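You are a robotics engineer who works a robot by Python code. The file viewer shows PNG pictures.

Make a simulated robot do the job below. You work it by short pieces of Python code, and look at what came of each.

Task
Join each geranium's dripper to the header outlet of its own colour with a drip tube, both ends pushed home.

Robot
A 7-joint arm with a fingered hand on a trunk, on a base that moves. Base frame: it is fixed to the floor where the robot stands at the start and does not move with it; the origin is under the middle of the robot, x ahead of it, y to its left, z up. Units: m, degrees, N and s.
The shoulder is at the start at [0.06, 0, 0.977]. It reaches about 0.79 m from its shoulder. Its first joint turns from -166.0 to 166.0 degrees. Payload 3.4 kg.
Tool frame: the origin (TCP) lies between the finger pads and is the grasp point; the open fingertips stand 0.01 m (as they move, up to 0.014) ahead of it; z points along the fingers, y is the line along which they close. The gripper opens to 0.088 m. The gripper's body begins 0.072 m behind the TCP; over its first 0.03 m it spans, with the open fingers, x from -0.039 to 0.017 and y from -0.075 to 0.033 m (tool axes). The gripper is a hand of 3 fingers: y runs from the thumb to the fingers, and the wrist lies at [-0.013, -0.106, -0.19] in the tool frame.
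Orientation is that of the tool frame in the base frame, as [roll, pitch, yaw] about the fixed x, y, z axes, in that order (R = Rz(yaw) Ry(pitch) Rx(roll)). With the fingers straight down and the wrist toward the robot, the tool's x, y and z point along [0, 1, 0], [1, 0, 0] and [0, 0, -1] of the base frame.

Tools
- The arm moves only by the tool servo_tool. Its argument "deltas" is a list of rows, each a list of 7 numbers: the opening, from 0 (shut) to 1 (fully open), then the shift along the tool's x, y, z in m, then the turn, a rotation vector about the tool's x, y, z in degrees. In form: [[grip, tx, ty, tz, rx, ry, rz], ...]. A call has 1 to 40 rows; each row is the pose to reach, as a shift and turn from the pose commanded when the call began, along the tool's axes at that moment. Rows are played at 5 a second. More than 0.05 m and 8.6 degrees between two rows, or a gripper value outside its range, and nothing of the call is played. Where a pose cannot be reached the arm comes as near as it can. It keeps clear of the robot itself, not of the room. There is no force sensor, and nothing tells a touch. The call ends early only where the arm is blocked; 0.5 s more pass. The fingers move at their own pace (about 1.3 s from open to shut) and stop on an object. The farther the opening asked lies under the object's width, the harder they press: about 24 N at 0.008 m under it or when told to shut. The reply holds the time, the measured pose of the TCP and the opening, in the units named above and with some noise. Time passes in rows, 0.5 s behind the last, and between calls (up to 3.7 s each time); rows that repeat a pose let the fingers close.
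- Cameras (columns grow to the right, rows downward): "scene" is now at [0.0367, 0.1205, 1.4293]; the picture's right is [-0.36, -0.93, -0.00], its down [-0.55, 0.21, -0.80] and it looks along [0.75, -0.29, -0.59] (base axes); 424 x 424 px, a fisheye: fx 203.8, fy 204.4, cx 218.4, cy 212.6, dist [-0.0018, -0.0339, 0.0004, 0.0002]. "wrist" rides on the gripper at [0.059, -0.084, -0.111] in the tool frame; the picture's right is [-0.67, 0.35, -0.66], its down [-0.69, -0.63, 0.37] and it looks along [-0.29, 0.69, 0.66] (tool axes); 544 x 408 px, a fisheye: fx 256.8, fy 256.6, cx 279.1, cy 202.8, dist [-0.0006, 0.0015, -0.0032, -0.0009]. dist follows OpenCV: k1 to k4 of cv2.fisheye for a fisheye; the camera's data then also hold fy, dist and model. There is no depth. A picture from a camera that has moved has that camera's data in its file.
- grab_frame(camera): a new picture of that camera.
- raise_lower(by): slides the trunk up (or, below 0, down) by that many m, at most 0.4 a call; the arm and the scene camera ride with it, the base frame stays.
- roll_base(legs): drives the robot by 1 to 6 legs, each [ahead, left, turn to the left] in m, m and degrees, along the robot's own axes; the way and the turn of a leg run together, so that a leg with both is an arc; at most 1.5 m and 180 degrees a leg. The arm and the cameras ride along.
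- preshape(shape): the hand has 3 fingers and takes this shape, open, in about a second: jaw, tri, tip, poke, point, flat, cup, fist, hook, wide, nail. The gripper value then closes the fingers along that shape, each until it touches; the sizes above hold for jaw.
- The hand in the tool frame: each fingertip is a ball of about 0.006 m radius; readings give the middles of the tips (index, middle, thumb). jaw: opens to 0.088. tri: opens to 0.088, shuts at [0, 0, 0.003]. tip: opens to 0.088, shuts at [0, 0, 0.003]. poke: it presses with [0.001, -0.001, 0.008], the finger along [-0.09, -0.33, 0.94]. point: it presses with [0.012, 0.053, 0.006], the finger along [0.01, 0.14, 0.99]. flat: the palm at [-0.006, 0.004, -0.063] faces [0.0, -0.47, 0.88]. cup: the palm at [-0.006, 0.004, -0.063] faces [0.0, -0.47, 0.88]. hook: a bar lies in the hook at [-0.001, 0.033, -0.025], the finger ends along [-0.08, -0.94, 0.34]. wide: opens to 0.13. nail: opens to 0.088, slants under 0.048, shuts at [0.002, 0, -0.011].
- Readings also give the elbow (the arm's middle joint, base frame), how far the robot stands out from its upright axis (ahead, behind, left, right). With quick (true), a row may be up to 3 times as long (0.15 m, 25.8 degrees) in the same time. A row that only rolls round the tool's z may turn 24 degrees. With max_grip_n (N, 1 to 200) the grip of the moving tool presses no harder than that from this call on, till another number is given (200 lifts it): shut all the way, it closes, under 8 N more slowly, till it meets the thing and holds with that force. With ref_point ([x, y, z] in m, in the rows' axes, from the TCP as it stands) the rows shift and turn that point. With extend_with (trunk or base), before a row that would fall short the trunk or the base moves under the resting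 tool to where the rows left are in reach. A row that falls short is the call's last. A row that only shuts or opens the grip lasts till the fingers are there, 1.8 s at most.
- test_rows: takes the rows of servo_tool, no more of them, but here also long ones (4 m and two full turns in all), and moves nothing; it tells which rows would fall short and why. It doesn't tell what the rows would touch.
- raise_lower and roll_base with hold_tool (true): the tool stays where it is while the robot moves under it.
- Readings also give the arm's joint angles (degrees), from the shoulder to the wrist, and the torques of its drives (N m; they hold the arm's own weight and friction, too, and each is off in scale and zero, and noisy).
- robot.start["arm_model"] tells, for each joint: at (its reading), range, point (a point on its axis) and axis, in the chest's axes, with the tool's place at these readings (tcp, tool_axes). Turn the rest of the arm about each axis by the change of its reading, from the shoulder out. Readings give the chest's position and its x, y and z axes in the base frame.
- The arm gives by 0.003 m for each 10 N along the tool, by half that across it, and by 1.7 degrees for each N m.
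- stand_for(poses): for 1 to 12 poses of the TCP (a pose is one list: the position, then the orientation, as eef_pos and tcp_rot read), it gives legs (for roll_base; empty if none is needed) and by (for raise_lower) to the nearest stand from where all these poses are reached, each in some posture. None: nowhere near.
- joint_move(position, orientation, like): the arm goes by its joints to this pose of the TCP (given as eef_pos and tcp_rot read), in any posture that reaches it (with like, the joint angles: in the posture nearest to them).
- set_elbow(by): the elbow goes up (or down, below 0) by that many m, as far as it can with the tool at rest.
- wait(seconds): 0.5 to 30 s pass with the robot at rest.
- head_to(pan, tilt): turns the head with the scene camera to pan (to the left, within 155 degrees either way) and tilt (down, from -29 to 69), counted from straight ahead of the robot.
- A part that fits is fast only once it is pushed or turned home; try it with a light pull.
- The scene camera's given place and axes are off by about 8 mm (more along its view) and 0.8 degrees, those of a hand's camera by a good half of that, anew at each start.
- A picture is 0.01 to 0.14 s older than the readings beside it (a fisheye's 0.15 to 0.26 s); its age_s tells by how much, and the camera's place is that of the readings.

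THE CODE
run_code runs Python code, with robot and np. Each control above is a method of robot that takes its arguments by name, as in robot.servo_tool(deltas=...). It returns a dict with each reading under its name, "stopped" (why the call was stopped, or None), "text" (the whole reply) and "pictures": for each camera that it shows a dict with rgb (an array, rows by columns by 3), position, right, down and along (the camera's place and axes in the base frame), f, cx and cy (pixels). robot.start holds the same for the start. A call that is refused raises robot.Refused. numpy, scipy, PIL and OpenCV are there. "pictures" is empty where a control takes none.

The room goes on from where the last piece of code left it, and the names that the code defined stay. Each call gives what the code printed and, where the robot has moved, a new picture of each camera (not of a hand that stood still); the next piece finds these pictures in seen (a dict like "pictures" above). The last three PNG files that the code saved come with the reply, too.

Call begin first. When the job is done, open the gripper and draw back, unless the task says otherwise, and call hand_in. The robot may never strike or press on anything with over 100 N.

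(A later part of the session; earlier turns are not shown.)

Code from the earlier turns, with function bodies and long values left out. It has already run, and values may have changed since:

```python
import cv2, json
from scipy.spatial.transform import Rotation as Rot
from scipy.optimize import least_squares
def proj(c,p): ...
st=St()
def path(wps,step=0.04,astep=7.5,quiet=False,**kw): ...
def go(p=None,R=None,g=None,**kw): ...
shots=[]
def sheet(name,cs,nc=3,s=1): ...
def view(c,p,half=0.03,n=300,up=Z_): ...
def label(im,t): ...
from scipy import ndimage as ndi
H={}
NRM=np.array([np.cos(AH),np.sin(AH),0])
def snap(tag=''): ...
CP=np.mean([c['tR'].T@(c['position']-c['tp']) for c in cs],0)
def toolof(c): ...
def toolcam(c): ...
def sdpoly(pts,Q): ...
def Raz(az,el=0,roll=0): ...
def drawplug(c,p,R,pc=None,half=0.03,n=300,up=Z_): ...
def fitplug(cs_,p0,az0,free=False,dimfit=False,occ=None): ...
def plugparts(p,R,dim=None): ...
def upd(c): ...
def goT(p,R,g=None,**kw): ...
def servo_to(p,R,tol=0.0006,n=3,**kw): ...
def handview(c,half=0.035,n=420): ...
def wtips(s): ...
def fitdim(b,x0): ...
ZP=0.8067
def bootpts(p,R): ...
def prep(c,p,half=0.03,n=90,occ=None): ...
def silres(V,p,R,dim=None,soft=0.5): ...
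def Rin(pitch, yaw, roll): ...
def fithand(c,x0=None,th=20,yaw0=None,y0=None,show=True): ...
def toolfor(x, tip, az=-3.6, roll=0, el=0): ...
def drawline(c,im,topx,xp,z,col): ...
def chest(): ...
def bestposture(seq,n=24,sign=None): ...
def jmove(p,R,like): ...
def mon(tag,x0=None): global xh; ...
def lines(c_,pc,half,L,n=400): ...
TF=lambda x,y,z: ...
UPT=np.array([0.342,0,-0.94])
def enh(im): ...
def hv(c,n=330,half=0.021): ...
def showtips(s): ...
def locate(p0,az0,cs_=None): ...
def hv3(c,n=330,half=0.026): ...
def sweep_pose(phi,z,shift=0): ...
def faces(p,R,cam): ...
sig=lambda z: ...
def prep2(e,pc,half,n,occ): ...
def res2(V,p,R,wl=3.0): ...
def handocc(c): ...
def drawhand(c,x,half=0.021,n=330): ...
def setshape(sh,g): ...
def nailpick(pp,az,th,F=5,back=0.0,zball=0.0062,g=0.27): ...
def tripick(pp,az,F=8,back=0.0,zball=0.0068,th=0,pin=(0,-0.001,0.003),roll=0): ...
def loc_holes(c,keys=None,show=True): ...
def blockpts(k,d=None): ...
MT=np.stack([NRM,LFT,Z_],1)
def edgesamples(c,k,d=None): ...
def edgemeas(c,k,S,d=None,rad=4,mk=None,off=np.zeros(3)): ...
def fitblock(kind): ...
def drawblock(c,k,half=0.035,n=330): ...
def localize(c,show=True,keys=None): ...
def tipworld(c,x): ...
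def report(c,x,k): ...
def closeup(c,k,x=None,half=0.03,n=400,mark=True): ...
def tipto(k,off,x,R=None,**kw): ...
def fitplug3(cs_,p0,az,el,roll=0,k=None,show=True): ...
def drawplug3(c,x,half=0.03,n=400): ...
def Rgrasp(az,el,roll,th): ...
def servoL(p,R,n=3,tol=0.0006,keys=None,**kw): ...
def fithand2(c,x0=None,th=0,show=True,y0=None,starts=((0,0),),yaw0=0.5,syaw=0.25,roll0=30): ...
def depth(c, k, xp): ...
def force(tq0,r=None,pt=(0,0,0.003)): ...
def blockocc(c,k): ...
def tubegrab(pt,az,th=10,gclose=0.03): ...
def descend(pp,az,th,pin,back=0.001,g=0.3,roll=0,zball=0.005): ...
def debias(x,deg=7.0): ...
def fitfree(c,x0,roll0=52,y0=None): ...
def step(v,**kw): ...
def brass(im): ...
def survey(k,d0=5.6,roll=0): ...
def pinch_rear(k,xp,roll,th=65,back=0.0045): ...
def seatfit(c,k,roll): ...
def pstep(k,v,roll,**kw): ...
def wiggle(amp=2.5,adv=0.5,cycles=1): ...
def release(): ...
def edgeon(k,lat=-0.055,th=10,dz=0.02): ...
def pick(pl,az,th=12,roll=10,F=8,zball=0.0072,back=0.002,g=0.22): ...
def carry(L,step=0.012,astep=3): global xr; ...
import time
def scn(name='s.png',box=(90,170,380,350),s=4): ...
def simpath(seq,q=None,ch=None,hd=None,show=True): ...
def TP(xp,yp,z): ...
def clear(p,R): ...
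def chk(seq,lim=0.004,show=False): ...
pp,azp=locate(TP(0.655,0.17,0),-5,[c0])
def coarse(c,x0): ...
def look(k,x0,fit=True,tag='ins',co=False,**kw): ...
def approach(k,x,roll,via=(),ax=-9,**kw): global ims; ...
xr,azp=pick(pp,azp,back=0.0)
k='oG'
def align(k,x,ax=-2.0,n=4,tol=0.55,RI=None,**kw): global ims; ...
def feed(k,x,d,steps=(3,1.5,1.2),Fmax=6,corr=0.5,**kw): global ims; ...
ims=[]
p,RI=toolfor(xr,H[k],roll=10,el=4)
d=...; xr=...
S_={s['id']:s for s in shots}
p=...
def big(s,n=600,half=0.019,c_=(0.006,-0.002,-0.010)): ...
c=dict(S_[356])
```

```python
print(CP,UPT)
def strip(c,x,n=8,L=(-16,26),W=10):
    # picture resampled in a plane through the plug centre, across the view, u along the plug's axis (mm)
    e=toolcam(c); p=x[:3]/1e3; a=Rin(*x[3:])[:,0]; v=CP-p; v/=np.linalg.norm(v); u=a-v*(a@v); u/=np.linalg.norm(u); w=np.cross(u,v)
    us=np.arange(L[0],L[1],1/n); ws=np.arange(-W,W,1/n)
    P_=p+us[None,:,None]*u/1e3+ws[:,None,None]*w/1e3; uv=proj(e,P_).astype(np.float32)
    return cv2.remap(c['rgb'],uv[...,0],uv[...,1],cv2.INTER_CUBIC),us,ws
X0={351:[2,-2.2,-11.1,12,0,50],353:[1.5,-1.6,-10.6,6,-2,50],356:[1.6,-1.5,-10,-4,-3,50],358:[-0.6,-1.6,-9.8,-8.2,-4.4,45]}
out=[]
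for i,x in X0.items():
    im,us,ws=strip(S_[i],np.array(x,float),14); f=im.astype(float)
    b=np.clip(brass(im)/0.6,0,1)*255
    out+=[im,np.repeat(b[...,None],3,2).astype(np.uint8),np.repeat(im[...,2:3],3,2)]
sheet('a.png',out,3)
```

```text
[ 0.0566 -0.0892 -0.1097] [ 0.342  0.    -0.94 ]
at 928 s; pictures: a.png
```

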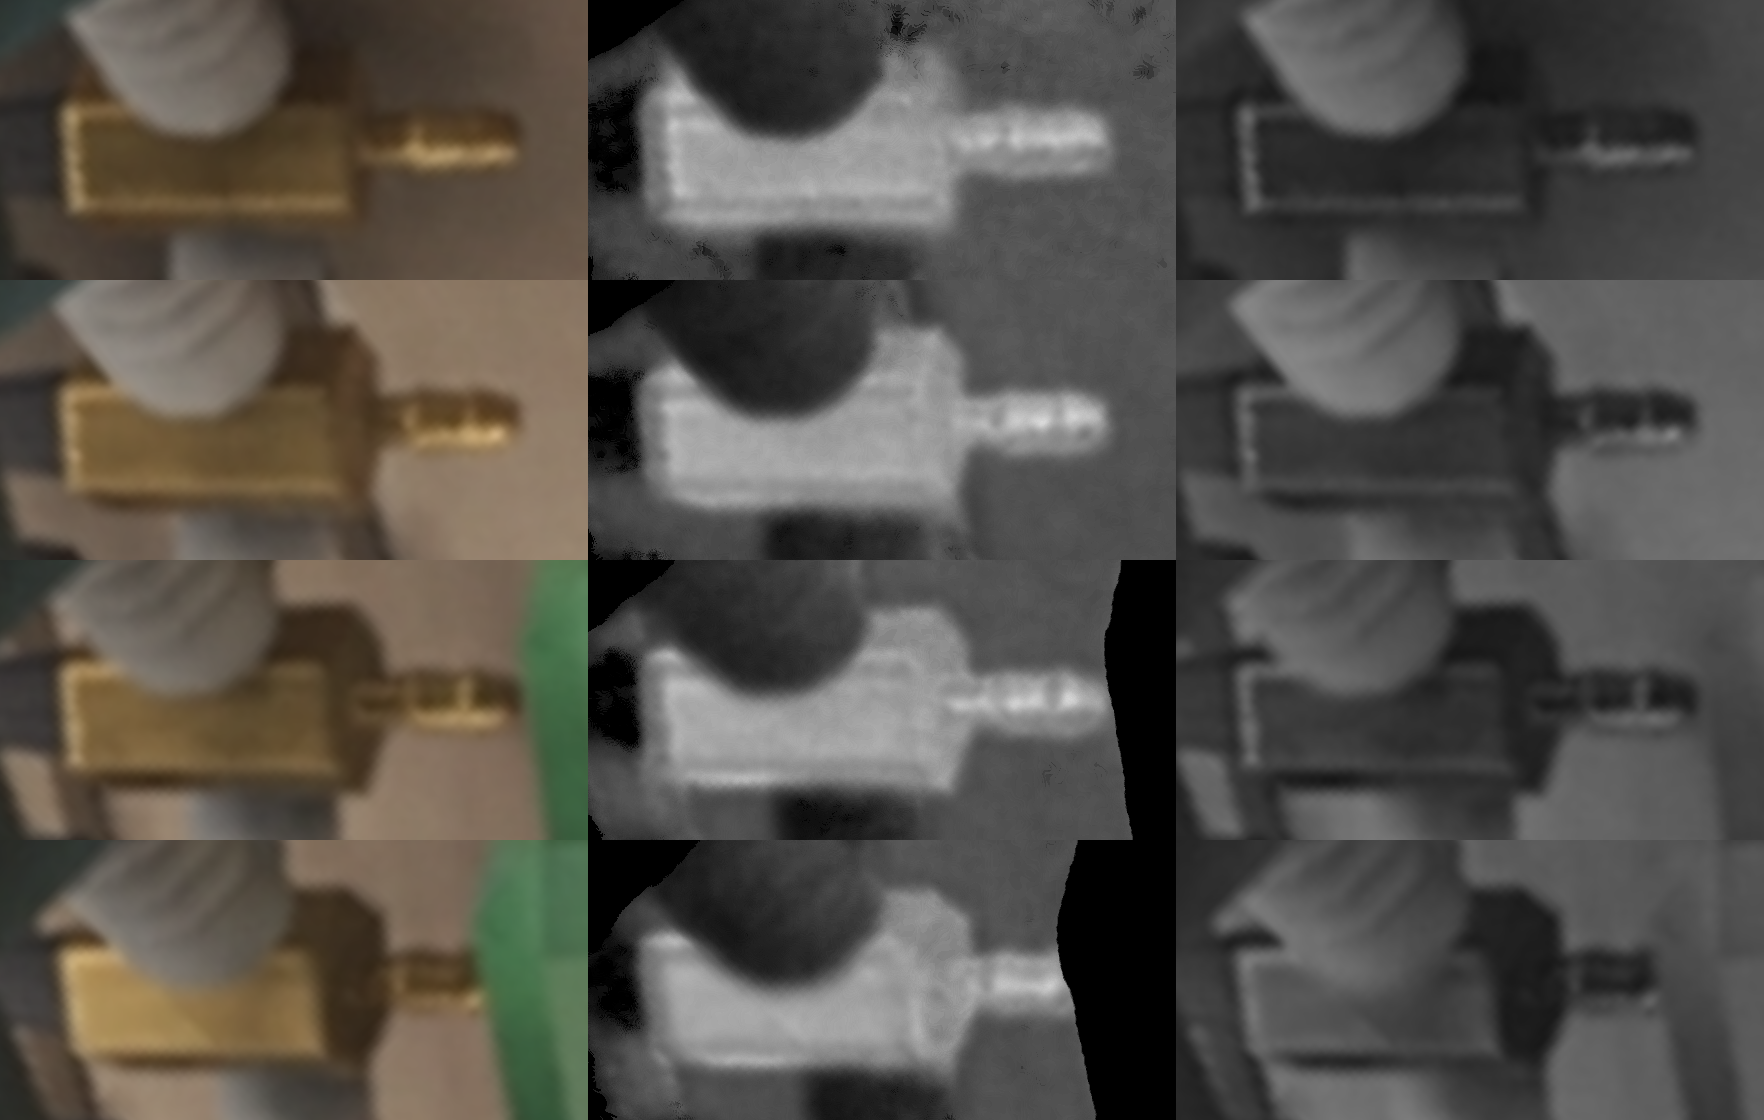

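```python
from scipy.special import erf
def vdir(x):
    v=CP-np.array(x[:3])/1e3; return v/np.linalg.norm(v)
def alpha(x): return np.degrees(np.arcsin(Rin(*x[3:])[:,0]@vdir(x)))
def prep4(e,p,R,occ,pad=2.6):
    P_=plugparts(p,R); uv=[proj(e,a) for a in P_]; al=np.vstack(uv)
    u0,v0=(al.min(0)-9).astype(int); u1,v1=(al.max(0)+10).astype(int)
    Y,X=np.mgrid[v0:v1,u0:u1]; Q=np.c_[X.ravel(),Y.ravel()].astype(float)
    sd=np.minimum(sdpoly(uv[0],Q),sdpoly(uv[1],Q)).reshape(X.shape); im=e['rgb'][v0:v1,u0:u1].astype(float); ok=occ[v0:v1,u0:u1]>128
    wgt=((sd>1.7)&ok).astype(float); B=ndi.gaussian_filter(im*wgt[...,None],(1.1,1.1,0),truncate=6)/np.maximum(ndi.gaussian_filter(wgt,1.1,truncate=6),1e-12)[...,None]
    ax=uv[1].mean(0)-uv[0].mean(0); ax/=np.linalg.norm(ax)
    m=ok&(sd<pad); sc=np.percentile(im[m][:,0],75)
    return dict(Q=Q[m.ravel()],I=im[m]/sc,B=B[m]/sc,e=e,ax=ax,shape=X.shape,m=m,im=im,sc=sc)
def res4(V,p,R,sg=0.6,ret=False):
    e=V['e']; Q=V['Q']; P_=plugparts(p,R); S=lambda d:0.5-0.5*erf(d/(sg*1.414))
    sb=sdpoly(proj(e,P_[1]),Q); mb=S(sb); mh=S(sdpoly(proj(e,P_[0]),Q))
    M=np.array([S(sdpoly(proj(e,F),Q))+1e-9 for F in faces(p,R,e['position']) if F is not None]).T; M*=(mh*(1-mb)/M.sum(1))[:,None]
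    u=(Q-Q.mean(0))@V['ax']/20; c0=proj(e,p+0.016*R[:,0]); t=np.clip((Q-c0)@np.array([-V['ax'][1],V['ax'][0]])/3,-1.3,1.3)
    A=np.c_[M,mb,M*u[:,None],mb*t,mb*t*t]; y=V['I']-V['B']*((1-mh)*(1-mb))[:,None]
    w=np.where(sb<-0.6,0.3,1.0); n=M.shape[1]+1
    ref=np.r_[np.tile([[0.8,0.6,0.3]],(n,1)),np.zeros((A.shape[1]-n,3))]; lam=np.diag([0.03]*n+[0.5]*(A.shape[1]-n))
    Aw=A*w[:,None]; co=ref+np.linalg.solve(Aw.T@Aw+lam,Aw.T@((y-A@ref)*w[:,None]))
    r=(A@co-y)*w[:,None]
    if ret: return V['I']+(A@co-y)
    r=np.c_[r[:,1],1.5*(r[:,2]-0.5*r[:,1])].ravel()/0.05
    return np.sign(r)*np.sqrt(np.log1p(r*r))*0.35
def fit4(c,x0,y0=None,yaw0=None,syaw=8,starts=(0,8),roll0=None,sy=0.4,show=True):
    e=toolcam(c); occ=handocc(c)
    if c.get('occ') is not None: occ=np.minimum(occ,c['occ'])
    T_=c['tips']*1e3; nail=T_[2,2]<-5 or T_[1,2]<-20; mid=(T_[0]+T_[2])/2 if nail else (T_[0]+T_[1])/4+T_[2]/2
    x=np.array(x0,float); y0=mid[1] if y0 is None else y0; yaw0=x[4] if yaw0 is None else yaw0; roll0=x[5] if roll0 is None else roll0
    pri=lambda y:[(y[1]-y0)/sy,(y[4]-yaw0)/syaw,(y[5]-roll0)/10]
    V=prep(e,x[:3]/1e3+0.005*Rin(*x[3:])[:,0],0.026,52,occ)
    x=least_squares(lambda y:np.r_[silres(V,y[:3]/1e3,Rin(*y[3:]),None,1.0),(y[1]-y0)/0.1,(alpha(y)-alpha(x0))/1.0,(y[5]-roll0)/2],x,max_nfev=8).x
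    for sg,stt in ((1.0,starts),(0.6,(0,))):
        V=prep4(e,x[:3]/1e3,Rin(*x[3:]),occ)
        S=[least_squares(lambda y:np.r_[res4(V,y[:3]/1e3,Rin(*y[3:]),sg),pri(y)],debias(x,d_),max_nfev=14,x_scale=[1,1,1,4,4,8],diff_step=None,ftol=1e-4) for d_ in stt]
        s=min(S,key=lambda s:s.cost); x=s.x
    c['V4']=V
    if show: print(' ',c['id'],c['tag'],'c',x[:3].round(1),'pitch,yaw,roll',x[3:].round(1),'alpha',alpha(x).round(1),'cost',round(s.cost,1))
    return x
def show4(c,x):
    V=c['V4']; a=V['im'].copy(); a[V['m']]=res4(V,x[:3]/1e3,Rin(*x[3:]),ret=True)*V['sc']
    return np.hstack([cv2.resize((b/V['sc']*200).clip(0,255).astype(np.uint8),(260,260),interpolation=cv2.INTER_CUBIC) for b in (V['im'],a)])
t0=time.time(); out=[]; x=np.array([2,-2,-11,12,0,50.])
for i in (350,351,352,353,354,355,356,357,358):
    x=fit4(S_[i],x,y0=-1.0 if i==350 else None); out.append(show4(S_[i],x))
    if i>353: report(S_[i],x,'oG')
print(time.time()-t0); sheet('a.png',out,3)
s=S_[350]; p,R=toolof(s); print('true in hand',(R.T@(np.array([0.6658,0.1265,ZP])-p)*1e3).round(1)); a=R.T@Raz(-10)[:,0]; print(np.degrees([np.arctan2(a[2],a[0]),np.arcsin(a[1])]))
```

```text
350 down c [  1.1  -0.9 -11.1] pitch,yaw,roll [12.2  1.9 32. ] alpha 12.3 cost 98.2
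  351 grip c [  1.9  -1.9 -10.2] pitch,yaw,roll [11.5  0.3 31. ] alpha 13.5 cost 118.1
  352 lift c [ 1.6 -1.3 -9.9] pitch,yaw,roll [17.6  4.4 26.7] alpha 6.2 cost 91.2
  353 lift c [  1.7  -1.8 -11.1] pitch,yaw,roll [ 7.4 -2.5 35.8] alpha 18.6 cost 70.5
  354 ins c [  1.9  -1.6 -10.2] pitch,yaw,roll [ 1.8  0.4 32.7] alpha 20.8 cost 62.1
 tip-hole (ax,left,up) [-9.1  0.5  3.6] plug az,el [-0.9  7. ]
  355 ins c [  1.8  -1.5 -10.2] pitch,yaw,roll [ 0.5 -0.7 33.2] alpha 22.6 cost 63.9
 tip-hole (ax,left,up) [-2.7 -0.1  0.1] plug az,el [1.9 4.9]
  356 ins c [  1.8  -1.6 -10.3] pitch,yaw,roll [-0.2 -0.8 33.5] alpha 23.1 cost 65.0
 tip-hole (ax,left,up) [-2.2  1.7  2.3] plug az,el [1.8 5.7]
  357 ins c [  1.5  -1.9 -10.8] pitch,yaw,roll [-1.8 -1.  33.1] alpha 24.7 cost 53.6
 tip-hole (ax,left,up) [0.1 2.1 2.6] plug az,el [1.9 7.3]
  358 ins c [ -0.3  -1.6 -10.1] pitch,yaw,roll [-4.8 -2.2 34.1] alpha 28.3 cost 38.8
 tip-hole (ax,left,up) [0.1 2.  2.6] plug az,el [ 2.4 10.5]
26.286847829818726
true in hand [ 2.1  0.7 -9.1]
[11.7782 -0.0081]
at 928 s; pictures: a.png
```

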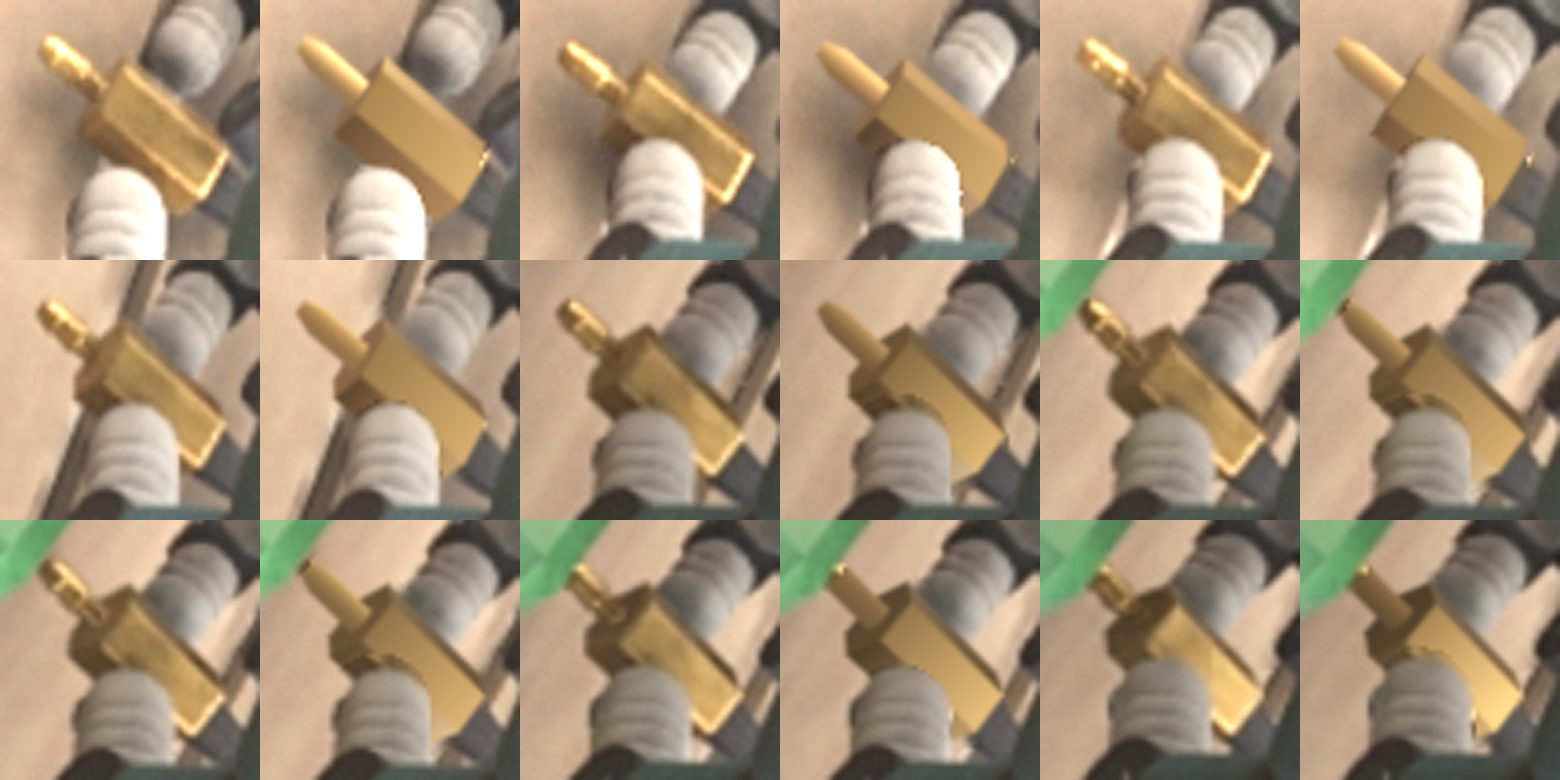

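```python
def look(k,x0,fit=True,tag='ins',co=False,**kw):
    c=snap(tag); localize(c,False); upd(c); c['occ']=blockocc(c,k)
    if co: x0=coarse(c,x0)
    kw.setdefault('yaw0',st.yaw0); kw.setdefault('syaw',4); kw.setdefault('roll0',38); kw.setdefault('starts',(0,7) if co else (0,))
    x=fit4(c,x0,**kw) if fit else x0
    d=report(c,x,k); F=force(st.tq0)[0] if getattr(st,'tq0',None) else np.zeros(3)
    print('   w',c['w'],'tips',(c['tips'][[0,2]]*1e3).round(1).tolist(),'F',F.round(1)); c['F']=F
    return c,x,d
st.yaw0=0.0; ims=[]
step([-4,0,0]); c,xr,d=look(k,x,co=True); ims.append(closeup(c,k,n=300)); a=show4(c,xr)
c,xr,d=align(k,xr,ax=-2.5)
sheet('a.png',ims,4); sheet('b.png',[a,show4(c,xr)],2)
```

```text
360 ins c [  0.4  -1.9 -10.2] pitch,yaw,roll [-9.1 -0.2 33.1] alpha 29.8 cost 56.1
 tip-hole (ax,left,up) [-2.4  0.1  3.9] plug az,el [-0.3 13.9]
   w 0.0057 tips [[2.8, 7.8, -10.0], [2.6, -11.7, -10.8]] F [-0.  -0.1 -0.2]
  361 ins c [  0.4  -1.9 -10.2] pitch,yaw,roll [-9.2  0.  33.2] alpha 29.7 cost 53.9
 tip-hole (ax,left,up) [-3.4 -0.2  0.2] plug az,el [-0.6 13.9]
   w 0.0057 tips [[2.8, 7.8, -10.0], [2.6, -11.7, -10.8]] F [-0.1 -0.  -0. ]
at 930 s; pictures: scene, wrist, a.png, b.png
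```

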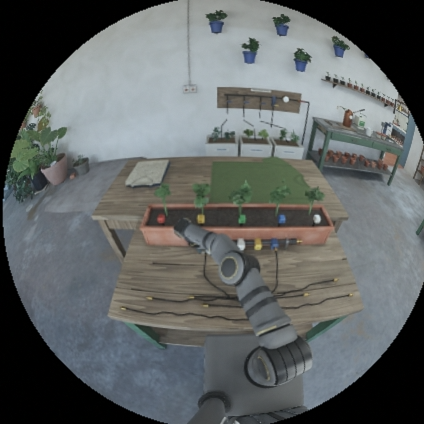

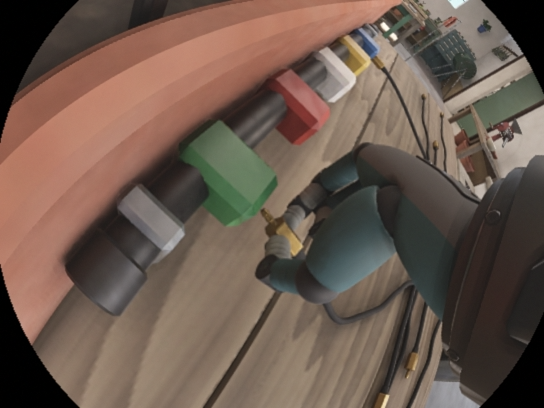

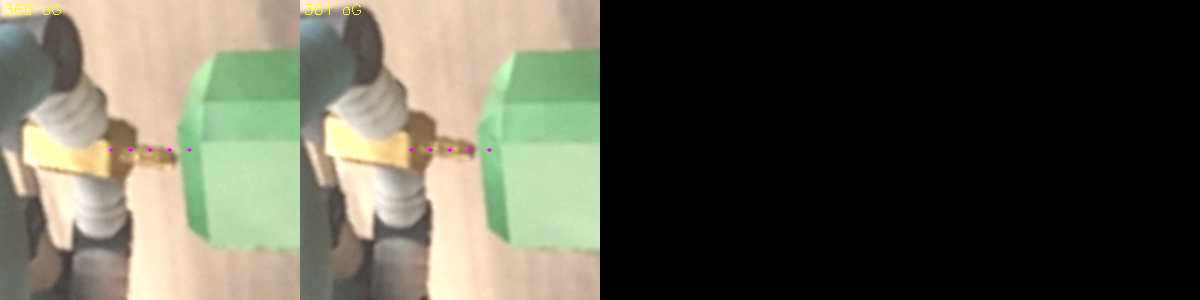

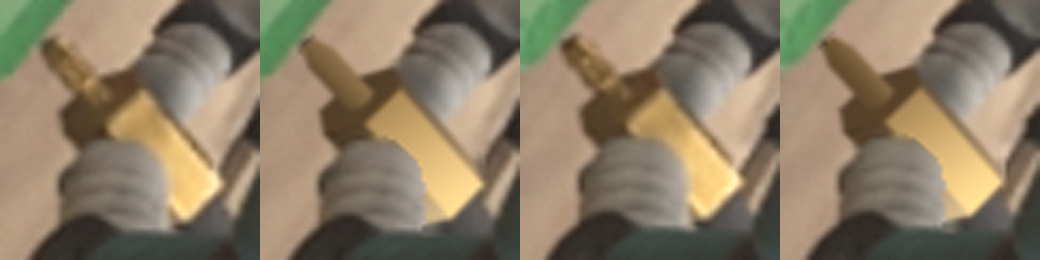

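```python
ims=[]; st.tq0=st.last['joint torques']
for v in ([3.6,0.1,0.1],[1.5,0,0.6]):
    step(v); c,xr,d=look(k,xr); ims.append(closeup(c,k,n=300))
if d[0]>1.0:
    for v in ([1.0,0,2.0],[1.0,0,2.0]):
        step(v); c,xr,d=look(k,xr); ims.append(closeup(c,k,n=300))
sheet('a.png',ims,4); sheet('b.png',[show4(c,xr)],1)
```

```text
362 ins c [  0.3  -1.8 -10.1] pitch,yaw,roll [-9.1 -0.2 33.6] alpha 29.8 cost 48.4
 tip-hole (ax,left,up) [-0.1  0.1 -0.2] plug az,el [-0.4 14. ]
   w 0.0057 tips [[2.8, 7.8, -10.0], [2.6, -11.7, -10.8]] F [ 0.1 -0.   0.5]
  363 ins c [ 0.2 -1.8 -9.9] pitch,yaw,roll [-9.8  0.4 33.7] alpha 29.9 cost 41.3
 tip-hole (ax,left,up) [1.5 0.6 0.3] plug az,el [-1.3 14.3]
   w 0.0056 tips [[2.8, 7.8, -10.0], [1.2, -11.9, -11.4]] F [ 0.5 -0.   0.5]
  364 ins c [-0.4 -2.  -9.9] pitch,yaw,roll [-5.7  1.6 34.7] alpha 26.4 cost 37.3
 tip-hole (ax,left,up) [2.4 0.6 0.2] plug az,el [-1.7 10.1]
   w 0.0059 tips [[2.8, 7.8, -10.0], [1.2, -11.9, -11.4]] F [1.9 0.3 0.9]
  365 ins c [-1.2 -2.1 -9.9] pitch,yaw,roll [ 0.4  3.  34.7] alpha 21.3 cost 54.8
 tip-hole (ax,left,up) [2.3 1.  0.9] plug az,el [-1.9  4.1]
   w 0.0059 tips [[2.8, 7.8, -10.0], [1.2, -11.9, -11.4]] F [ 2.3 -0.   1.1]
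at 935 s; pictures: scene, wrist, a.png, b.png
```

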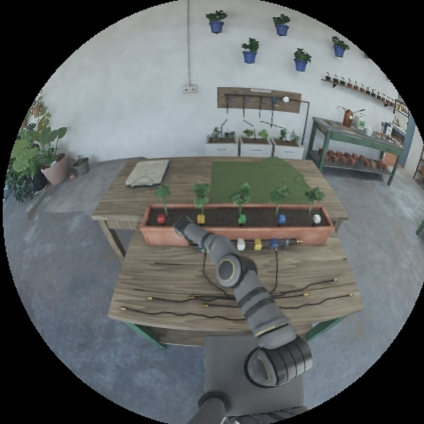

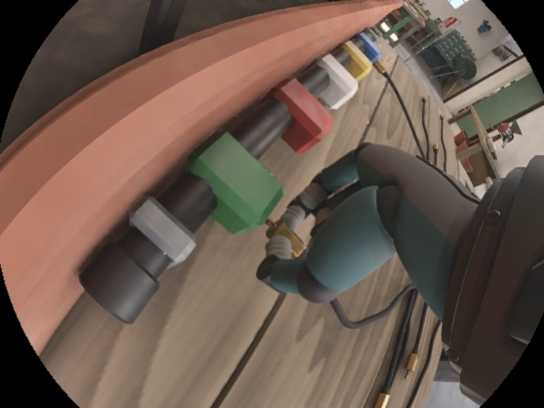

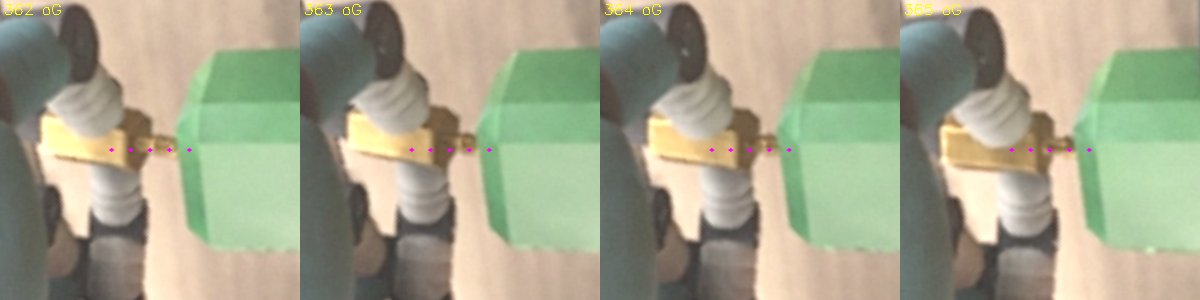

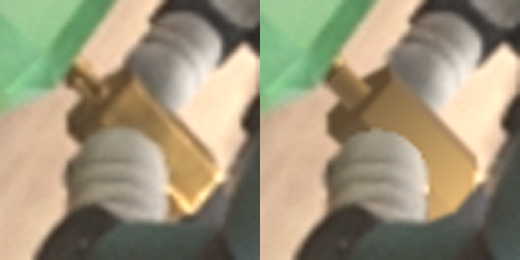

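```python
ims=[]
step([0.8,-0.3,0.8]); c,xr,d=look(k,xr); ims.append(closeup(c,k,n=300))
path([(st.p,st.R,0.0)]*2,max_grip_n=13,quiet=True); c,xr,d=look(k,xr); ims.append(closeup(c,k,n=300))
for i in range(3):
    if d[0]>4.3 or c['F'][0]>7: break
    step([1.3,0,0]); c,xr,d=look(k,xr); ims.append(closeup(c,k,n=300))
sheet('a.png',ims,5)
```

```text
366 ins c [ -1.5  -2.1 -10. ] pitch,yaw,roll [ 1.1  2.3 36.4] alpha 21.3 cost 61.7
 tip-hole (ax,left,up) [2.8 0.9 0.6] plug az,el [-1.2  3.4]
   w 0.0057 tips [[2.8, 7.8, -10.0], [1.2, -11.9, -11.4]] F [ 3.4 -0.   1. ]
  367 ins c [ -1.6  -2.1 -10.4] pitch,yaw,roll [ 1.9  2.4 39.2] alpha 20.8 cost 65.5
 tip-hole (ax,left,up) [2.9 0.9 0.8] plug az,el [-1.   2.7]
   w 0.0053 tips [[2.8, 7.8, -10.0], [1.2, -11.9, -11.4]] F [ 2.8 -0.3  0.8]
  368 ins c [ -1.7  -2.1 -10.5] pitch,yaw,roll [ 1.2  2.3 38.3] alpha 21.4 cost 63.2
 tip-hole (ax,left,up) [3.4 0.7 0.4] plug az,el [-1.1  3.3]
   w 0.0053 tips [[2.8, 7.8, -10.0], [1.2, -11.9, -11.4]] F [ 5.2 -0.1  1.3]
  369 ins c [-2.  -1.3 -9.8] pitch,yaw,roll [ 3.5  3.8 38.4] alpha 18.6 cost 48.9
 tip-hole (ax,left,up) [ 4.7 -0.3 -1.4] plug az,el [-2.1  0.7]
   w 0.0053 tips [[2.8, 7.8, -10.0], [1.8, -10.4, -11.5]] F [6.3 0.6 1.6]
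at 939 s; pictures: scene, wrist, a.png
```

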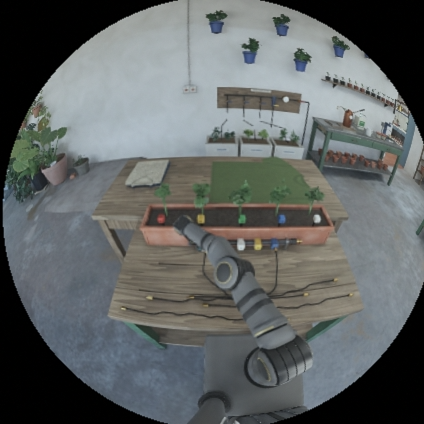

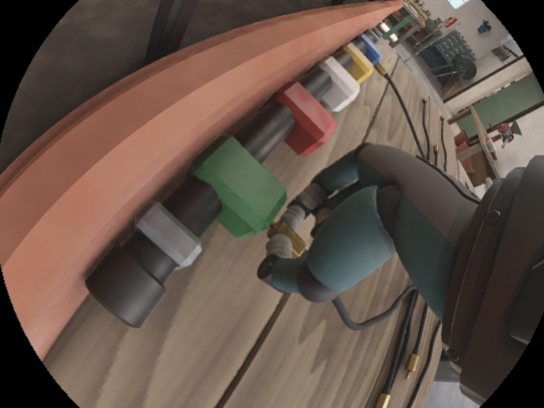

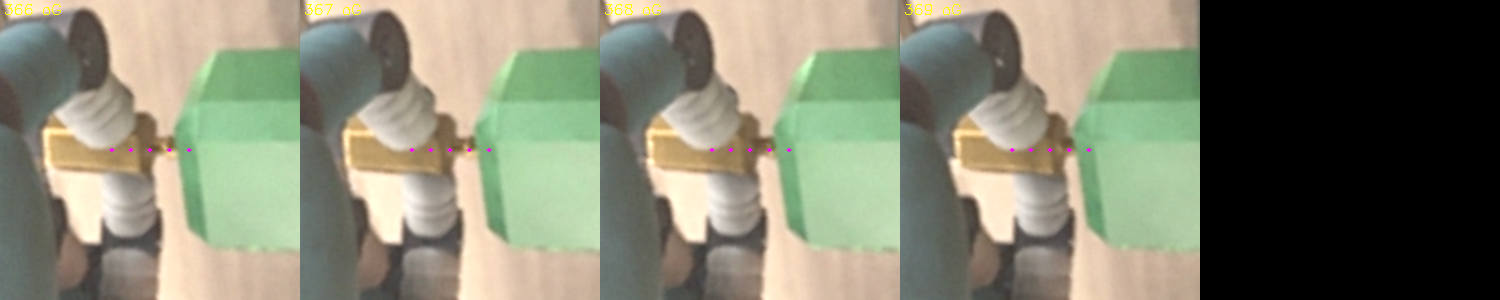

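```python
step([-2.5,0,0]); go(g=0.27,max_grip_n=200,quiet=True); go(st.p+[0,0,0.03]-0.012*NRM,step=0.01,quiet=True)
xp,sv=survey(k,4.7)
sheet('a.png',[closeup(s,k) for s in sv],2)
```

```text
plug [709.6 137.8 848.2  -7.8  -0.1 -19.3]
  tip-hole [ 4.6 -1.  -2.3] rel az -4.2
at 947 s; pictures: scene, wrist, a.png
```

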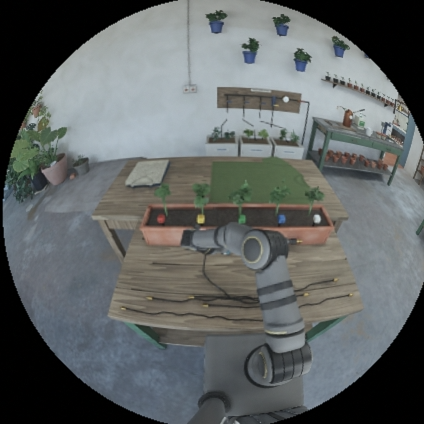

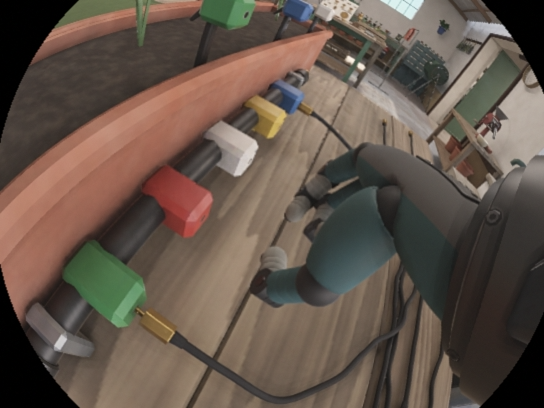

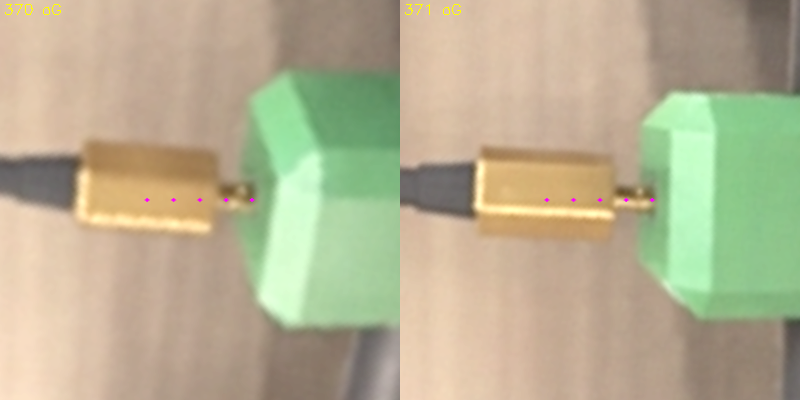

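```python
def trigrab(k,xp,roll,th=10,xin=-1.5,F=(8,16)):
    pp=xp[:3]/1e3; Rg=Rgrasp(xp[3],0,roll,th); pg=pp-Rg@np.array([xin/1e3,-0.0007,0.0025]); upv=-Rgrasp(-3.6,0,roll,0)[:,2]
    chk([(pg+0.035*upv-0.012*NRM,Rg),(pg+0.014*upv,Rg),(pg,Rg)],lim=0.0,show=True)
    go(pg+0.035*upv-0.012*NRM,Rg,quiet=True); servoL(pg+0.014*upv,Rg,n=1); s0=servoL(pg,Rg,n=3,step=0.005,tol=0.0008); showtips(s0)
    go(g=0.16,quiet=True); st.tq0=st.last['joint torques']; out=[s0]
    for f_ in F:
        path([(st.p,st.R,0.0)]*3,max_grip_n=f_,quiet=True); a=snap('grip'); showtips(a); out.append(a)
    print('F',force(st.tq0)[0].round(1)); return out
go(st.p-0.02*NRM+[0,0,0.02],quiet=True); setshape('tri',0.27)
o=trigrab(k,xp,xp[5]+30)
sheet('a.png',[hv3(s,400) for s in o],3)
```

```text
clearance 15.6 index/header
  servo err [-0.6 -0.4  1. ] [ 0.11  0.35 -0.44]
  servo err [ 0.5  0.  -0.4] [-0.23 -0.11  0.13]
servo w 0.0221 tool [[7.3, 17.6, 4.4], [-6.7, 17.8, 4.1], [-0.3, -18.3, 3.0]] wz [43.9, 41.7, 50.4]
grip w 0.0131 tool [[7.5, 10.1, 2.1], [-8.7, 10.7, 1.7], [0.2, -11.1, 2.4]] wz [47.8, 45.3, 50.1]
grip w 0.0106 tool [[6.3, 9.4, 3.9], [-7.5, 10.2, 2.9], [0.4, -10.1, 1.9]] wz [46.1, 44.5, 50.5]
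F [ 0.4  0.5 -0.8]
at 958 s; pictures: scene, wrist, a.png
```

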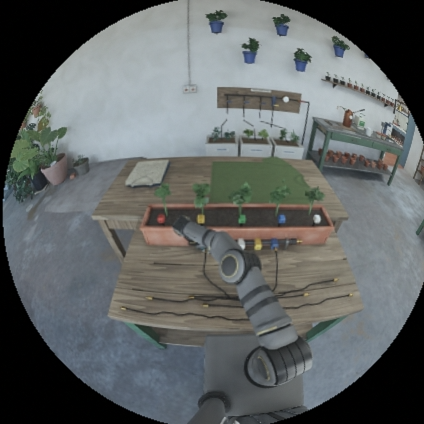

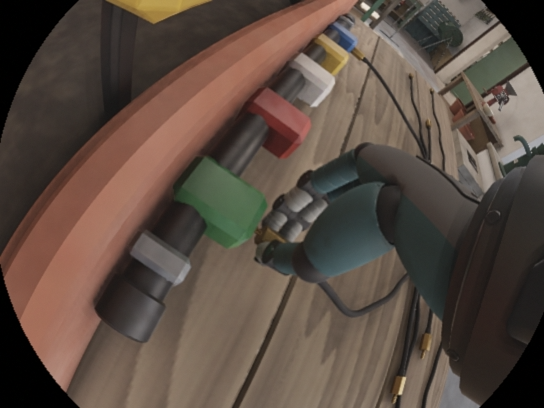

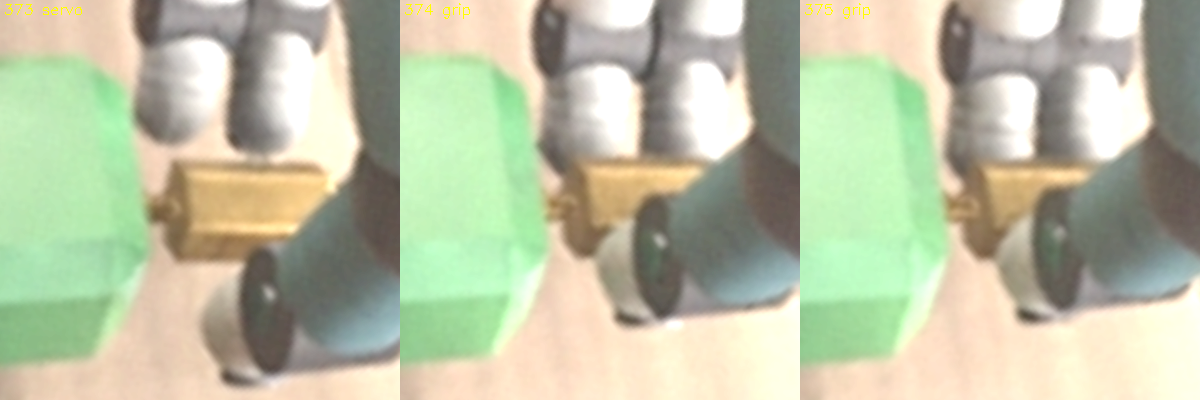

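```python
def inhand(c,xp):
    p,R=toolof(c); a=R.T@Raz(*xp[3:])[:,0]
    return np.r_[R.T@(xp[:3]/1e3-p)*1e3,np.degrees(np.arctan2(a[2],a[0])),np.degrees(np.arcsin(a[1])),30]
c=snap('grip'); localize(c,False); xt=inhand(c,xp); print(xt.round(1))
step([-5,0,0]); step([-9,0,0]); st.yaw0=0; ims=[]
c,xr,d=look(k,xt,syaw=1.5,roll0=30); ims+=[show4(c,xr)]; showtips(c)
seq=[(TP(0.69,0.13,0.89),Rgrasp(-3.6,0,10,10)),(TP(0.70,0.03,0.95),Rgrasp(-3.6,0,5,10)),(TP(0.71,-0.12,0.97),Rgrasp(-5,0,0,8))]
chk(seq); k='dB'
for p,R in seq:
    go(p,R,step=0.025,quiet=True); c,xr,d=look(k,xr,syaw=1.5,roll0=30); ims+=[show4(c,xr)]
sheet('a.png',ims,2); showtips(c)
```

```text
[-1.9 -0.5  2.2 10.2  0.2 30. ]
  377 ins c [-1.4 -0.1  2.3] pitch,yaw,roll [ 6.3 -1.7 39.2] alpha 18.1 cost 33.5
 tip-hole (ax,left,up) [-9.5 -0.9 -1.9] plug az,el [-3.   4.1]
   w 0.0102 tips [[6.3, 9.4, 3.9], [0.9, -9.8, 2.4]] F [ 0.1  1.1 -0.9]
ins w 0.0102 tool [[6.3, 9.4, 3.9], [-7.5, 10.2, 2.9], [0.9, -9.8, 2.4]] wz [44.8, 43.2, 48.8]
  378 ins c [-1.2 -0.1  2.3] pitch,yaw,roll [ 5.  -0.6 38.6] alpha 18.4 cost 31.2
 tip-hole (ax,left,up) [-55.3 287.7 -79.9] plug az,el [-0.3  5.1]
   w 0.0102 tips [[6.3, 9.4, 3.9], [0.9, -9.8, 2.4]] F [ 0.3  1.3 -2. ]
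  379 ins c [-1.2  0.6  2.3] pitch,yaw,roll [ 0.9  1.  35.7] alpha 20.7 cost 35.5
 tip-hole (ax,left,up) [-47.1 184.4 -17.2] plug az,el [-1.8  9. ]
   w 0.0107 tips [[6.8, 9.4, 3.0], [1.3, -8.7, 2.0]] F [ 1.2  1.2 -3. ]
  380 ins c [-3.6  0.2  2.5] pitch,yaw,roll [-18.8   1.2  29.1] alpha 35.9 cost 39.0
 tip-hole (ax,left,up) [-40.2  35.7   6.9] plug az,el [-2.4 27. ]
   w 0.0082 tips [[8.0, 9.1, 2.8], [0.3, -8.3, 2.1]] F [ 2.1  0.2 -2.9]
ins w 0.0082 tool [[8.0, 9.1, 2.8], [-7.4, 8.5, 3.0], [0.3, -8.3, 2.1]] wz [168.4, 166.0, 167.9]
at 971 s; pictures: scene, wrist, a.png
```

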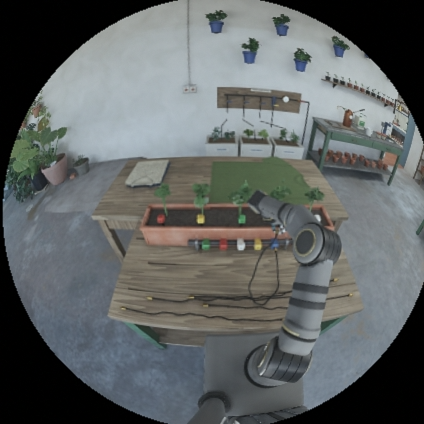

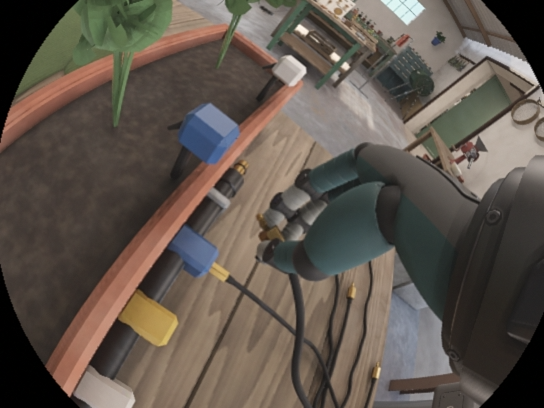

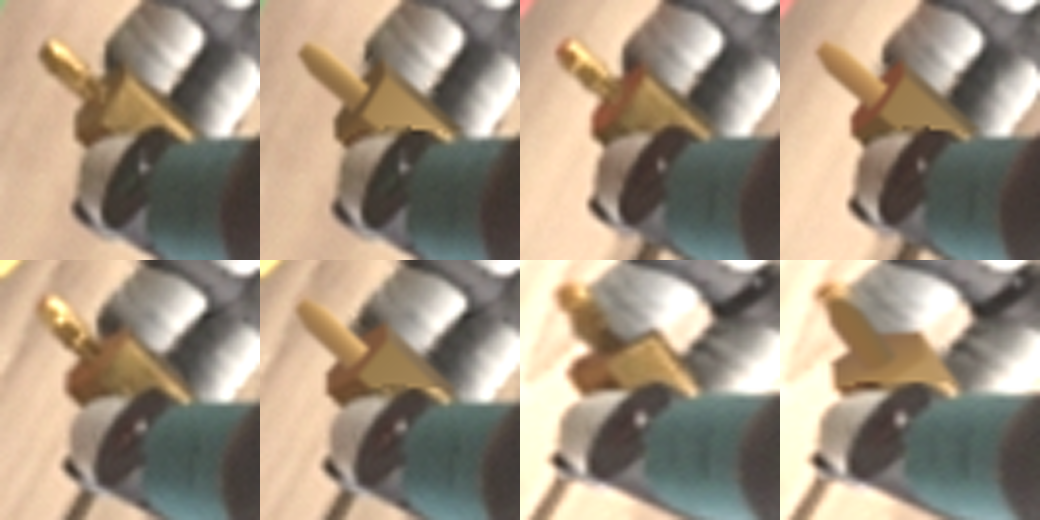

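```python
ims=[]
RI=Rgrasp(-3.6,0,0,-2); a_=Rin(*xr[3:])[:,0]; tp=xr[:3]/1e3+a_*0.021; pf=H[k]-0.008*NRM-RI@tp
o=simpath([(pf,RI),(pf+0.012*NRM+[0,0,0.008],RI)]); print(clear(pf+0.012*NRM,RI))
assert o[-1][1]<1e-3
goT(pf-[0,0,0.002],RI,step=0.015,astep=4); st.tq0=st.last['joint torques']
c,xr,d=look(k,xr,syaw=2,roll0=30,co=True); showtips(c); ims+=[closeup(c,k)]
sheet('a.png',ims+[hv3(c,400)],2); sheet('b.png',[show4(c,xr)],1)
```

```text
[ 0.731 -0.204  0.966] margin 28.9 err mm 0.1 [ 17.  66.  36.  45. 111. -86. -76.]
[ 0.743 -0.205  0.974] margin 26.3 err mm 0.0 [ 13.  70.  35.  34. 110. -89. -81.]
(np.float64(0.015479702937000257), 'index/dB')
t 972.8 pos [ 0.731  -0.2025  0.9655] rpy [-179.8, 2.1, -3.7] w 0.0077 err mm [ 1.  -0.3  1.5] deg [-0.1 -0.1  0. ] q [16.9, 65.9, 35.9, 44.7, 110.7, -86.2, -76.4] stop None
  381 ins c [-3.8 -0.9  2.8] pitch,yaw,roll [-21.3   2.4  24.7] alpha 36.9 cost 37.4
 tip-hole (ax,left,up) [-8.5  0.7 -0.9] plug az,el [-2.7 19.3]
   w 0.0093 tips [[8.7, 9.2, 3.3], [0.8, -10.2, 2.0]] F [-0.4  0.3  0.1]
ins w 0.0093 tool [[8.7, 9.2, 3.3], [-8.3, 8.1, 1.7], [0.8, -10.2, 2.0]] wz [160.9, 163.1, 162.6]
at 973 s; pictures: scene, wrist, a.png, b.png
```

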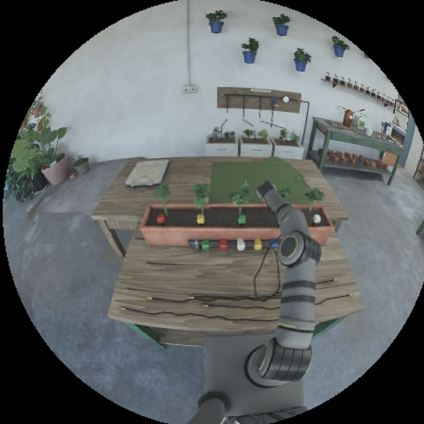

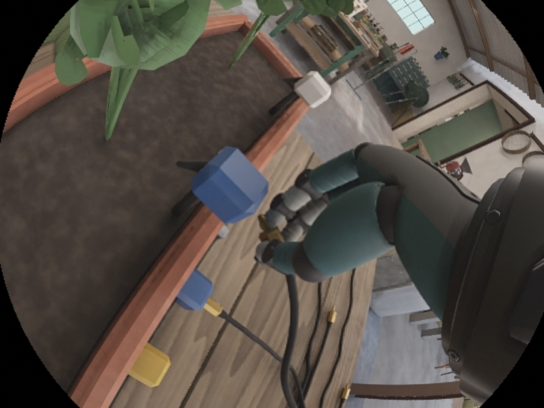

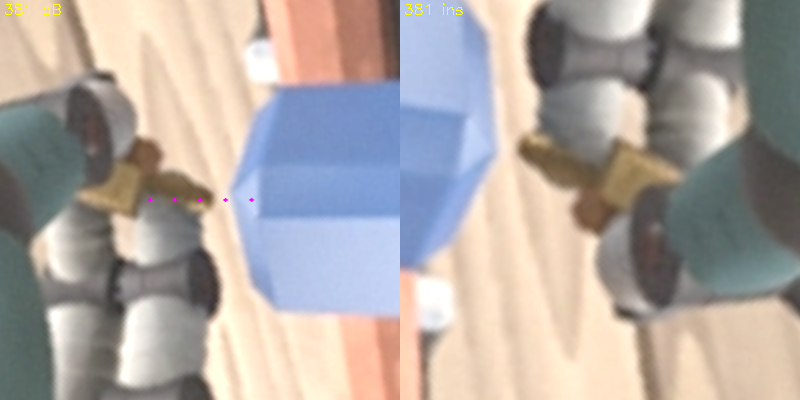

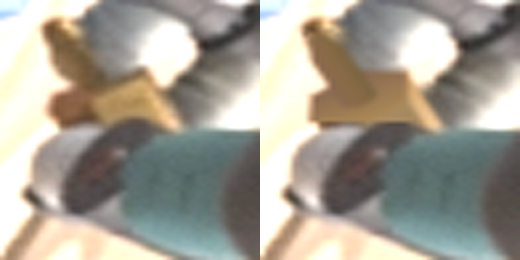

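```python
ims=[]
seq=[(TP(0.71,-0.15,0.965),Rgrasp(-3.6,0,3,3)),(TP(0.70,-0.03,0.95),Rgrasp(0,0,5,3)),(TP(0.685,0.07,0.91),Rgrasp(5,0,5,3)),(TP(0.67,0.15,0.86),Rgrasp(8,0,5,3)),(TP(0.66,0.20,0.825),Rgrasp(5,0,5,3)),(TP(0.655,0.19,0.8125),Rgrasp(-5,0,3,3))]
chk(seq,show=True)
for p,R in seq:
    go(p,R,step=0.02,astep=3,quiet=True); s=snap('low'); showtips(s); ims.append(hv3(s))
go(g=0.27,max_grip_n=200,quiet=True); go(st.p+[0,0,0.03],step=0.01,quiet=True)
go(TP(0.615,0.19,0.87),Rgrasp(-3.6,0,0,12),quiet=True); setshape('nail',0.25); c0=snap('look'); pp,azp=locate(TP(0.655,0.19,0),-5,[c0])
sheet('a.png',ims+[drawplug(c0,pp,Raz(azp),n=330)],4)
```

```text
clearance 22.9 cam/fdG
low w 0.0062 tool [[8.7, 9.2, 3.3], [-7.3, 9.1, 2.1], [0.8, -10.2, 2.0]] wz [163.6, 164.0, 165.5]
low w 0.0062 tool [[7.1, 8.7, 2.9], [-7.3, 9.1, 2.1], [0.8, -9.2, 2.4]] wz [148.6, 148.7, 150.3]
low w 0.0071 tool [[7.0, 7.0, 2.1], [-7.4, 9.0, 2.9], [0.8, -9.2, 2.4]] wz [108.6, 106.9, 109.4]
low w 0.0072 tool [[7.0, 7.0, 2.1], [-7.4, 9.0, 2.9], [0.8, -9.2, 2.4]] wz [57.0, 55.2, 57.8]
low w 0.0077 tool [[7.0, 7.0, 2.1], [-7.6, 9.3, 3.0], [0.2, -8.1, 1.6]] wz [25.0, 23.2, 26.4]
low w 0.0081 tool [[6.7, 7.3, 2.7], [-6.5, 10.4, 2.1], [1.9, -8.2, 2.3]] wz [12.3, 12.1, 13.2]
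plug [657.9 146.8 806.7  -7.5]
at 997 s; pictures: scene, wrist, a.png
```

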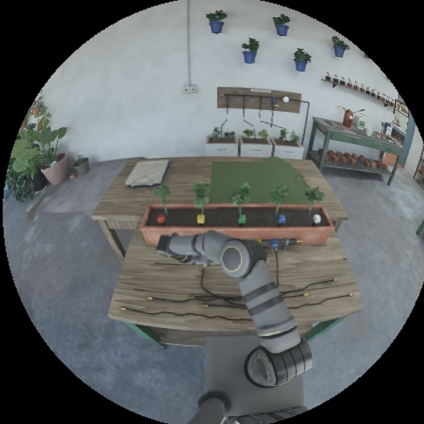

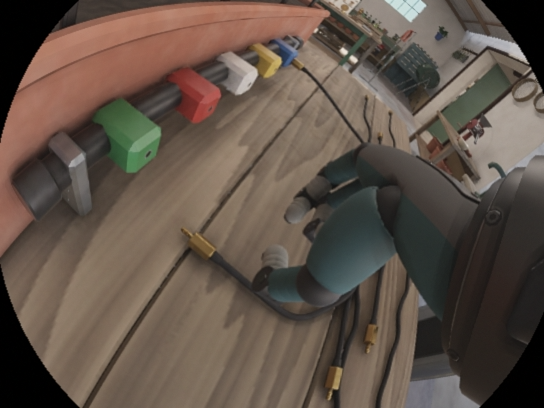

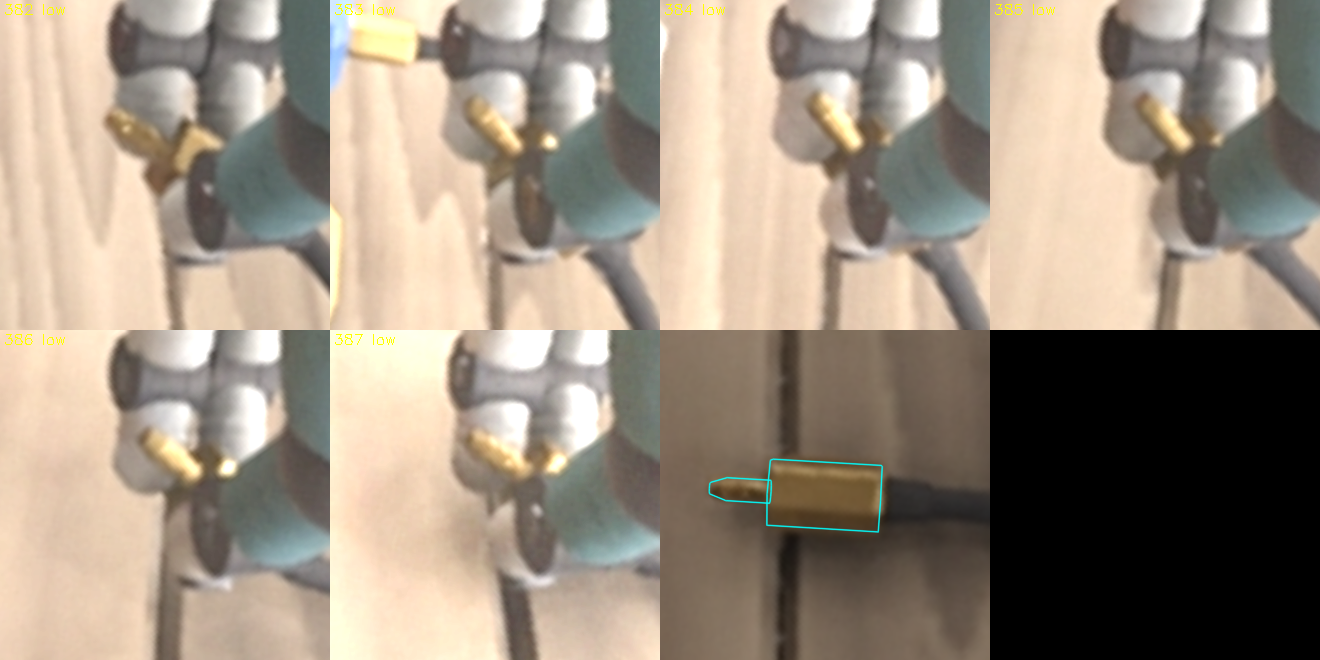

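```python
def pick(pl,az,th=12,roll=10,F=8,zball=0.0072,back=0.0005,g=0.22,pre=True):
    if pre:
        p_=np.r_[pl[:2],ZP]-0.04*Raz(az)[:,0]+[0,0,0.05]; chk([(p_,Rgrasp(az,0,0,th))],0.0); go(p_,Rgrasp(az,0,0,th),g,quiet=True)
    c0=snap('look'); pp,azp=locate(pl,az,[c0])
    assert np.linalg.norm((pp-pl)[:2])<0.03
    c_=clear(pp-[0,0,0.012],Rgrasp(azp,0,roll,th)); assert c_[0]>0.0,c_
    s0=descend(pp,azp,th,[0.002,0,-0.0115],back=back,g=g,roll=roll,zball=zball); seq=[s0]
    path([(st.p,st.R,0.0)]*3,max_grip_n=F,quiet=True); a=snap('grip'); showtips(a); seq.append(a)
    for dz in (0.004,0.02):
        go(st.p+[0,0,dz],step=0.005,quiet=True); b=snap('lift'); showtips(b); seq.append(b)
    sheet('a.png',[drawplug(c0,pp,Raz(azp),n=330)]+[hv(s) for s in seq],5)
    assert b['w']>0.003,'missed'
    xb=fit4(b,[2.2,-1.8,-10.2,th-3,0,38],yaw0=0,syaw=4,roll0=38)
    return xb,azp
xe=np.array([2.2,-1.8,-10.2,8,0,38])
for roll in (-45,-55,-60):
    p,R=toolfor(xe,H['dB']+0.005*NRM,roll=roll); p2,R2=toolfor(xe,H['dB']+0.005*NRM,roll=roll); 
    o=simpath([(TP(0.66,0.15,0.88),Rgrasp(-3.6,0,0,12)),(TP(0.67,0.05,0.94),Rgrasp(-3.6,0,-30,12)),(TP(0.68,-0.06,0.965),Rgrasp(-3.6,0,roll,12)),(p,R)],show=False)
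    print(roll,clear(p,R),[(round(a[0]),round(a[1]*1e3,1)) for a in o],o[-1][2].round(),((p+R@CP)@MT).round(3))
```

```text
-45 (np.float64(-0.0008046684939840669), 'cam/fdG') [(28, np.float64(0.0)), (12, np.float64(0.0)), (12, np.float64(0.0)), (16, np.float64(0.1))] [ -1.  72.  12.  54.  86. -91. -49.] [ 0.79  -0.021  0.983]
-55 (np.float64(0.00655247677138935), 'wrist/dG') [(28, np.float64(0.0)), (12, np.float64(0.0)), (8, np.float64(0.0)), (11, np.float64(0.1))] [ -4.  78.   8.  49.  82. -96. -49.] [ 0.79  -0.021  0.959]
-60 (np.float64(-0.002315931621095873), 'cam/planter') [(28, np.float64(0.0)), (12, np.float64(0.0)), (5, np.float64(0.0)), (8, np.float64(0.0))] [ -6.  81.   5.  46.  80. -98. -50.] [ 0.79  -0.023  0.947]
at 997 s; pictures: none, as the robot has not moved
```

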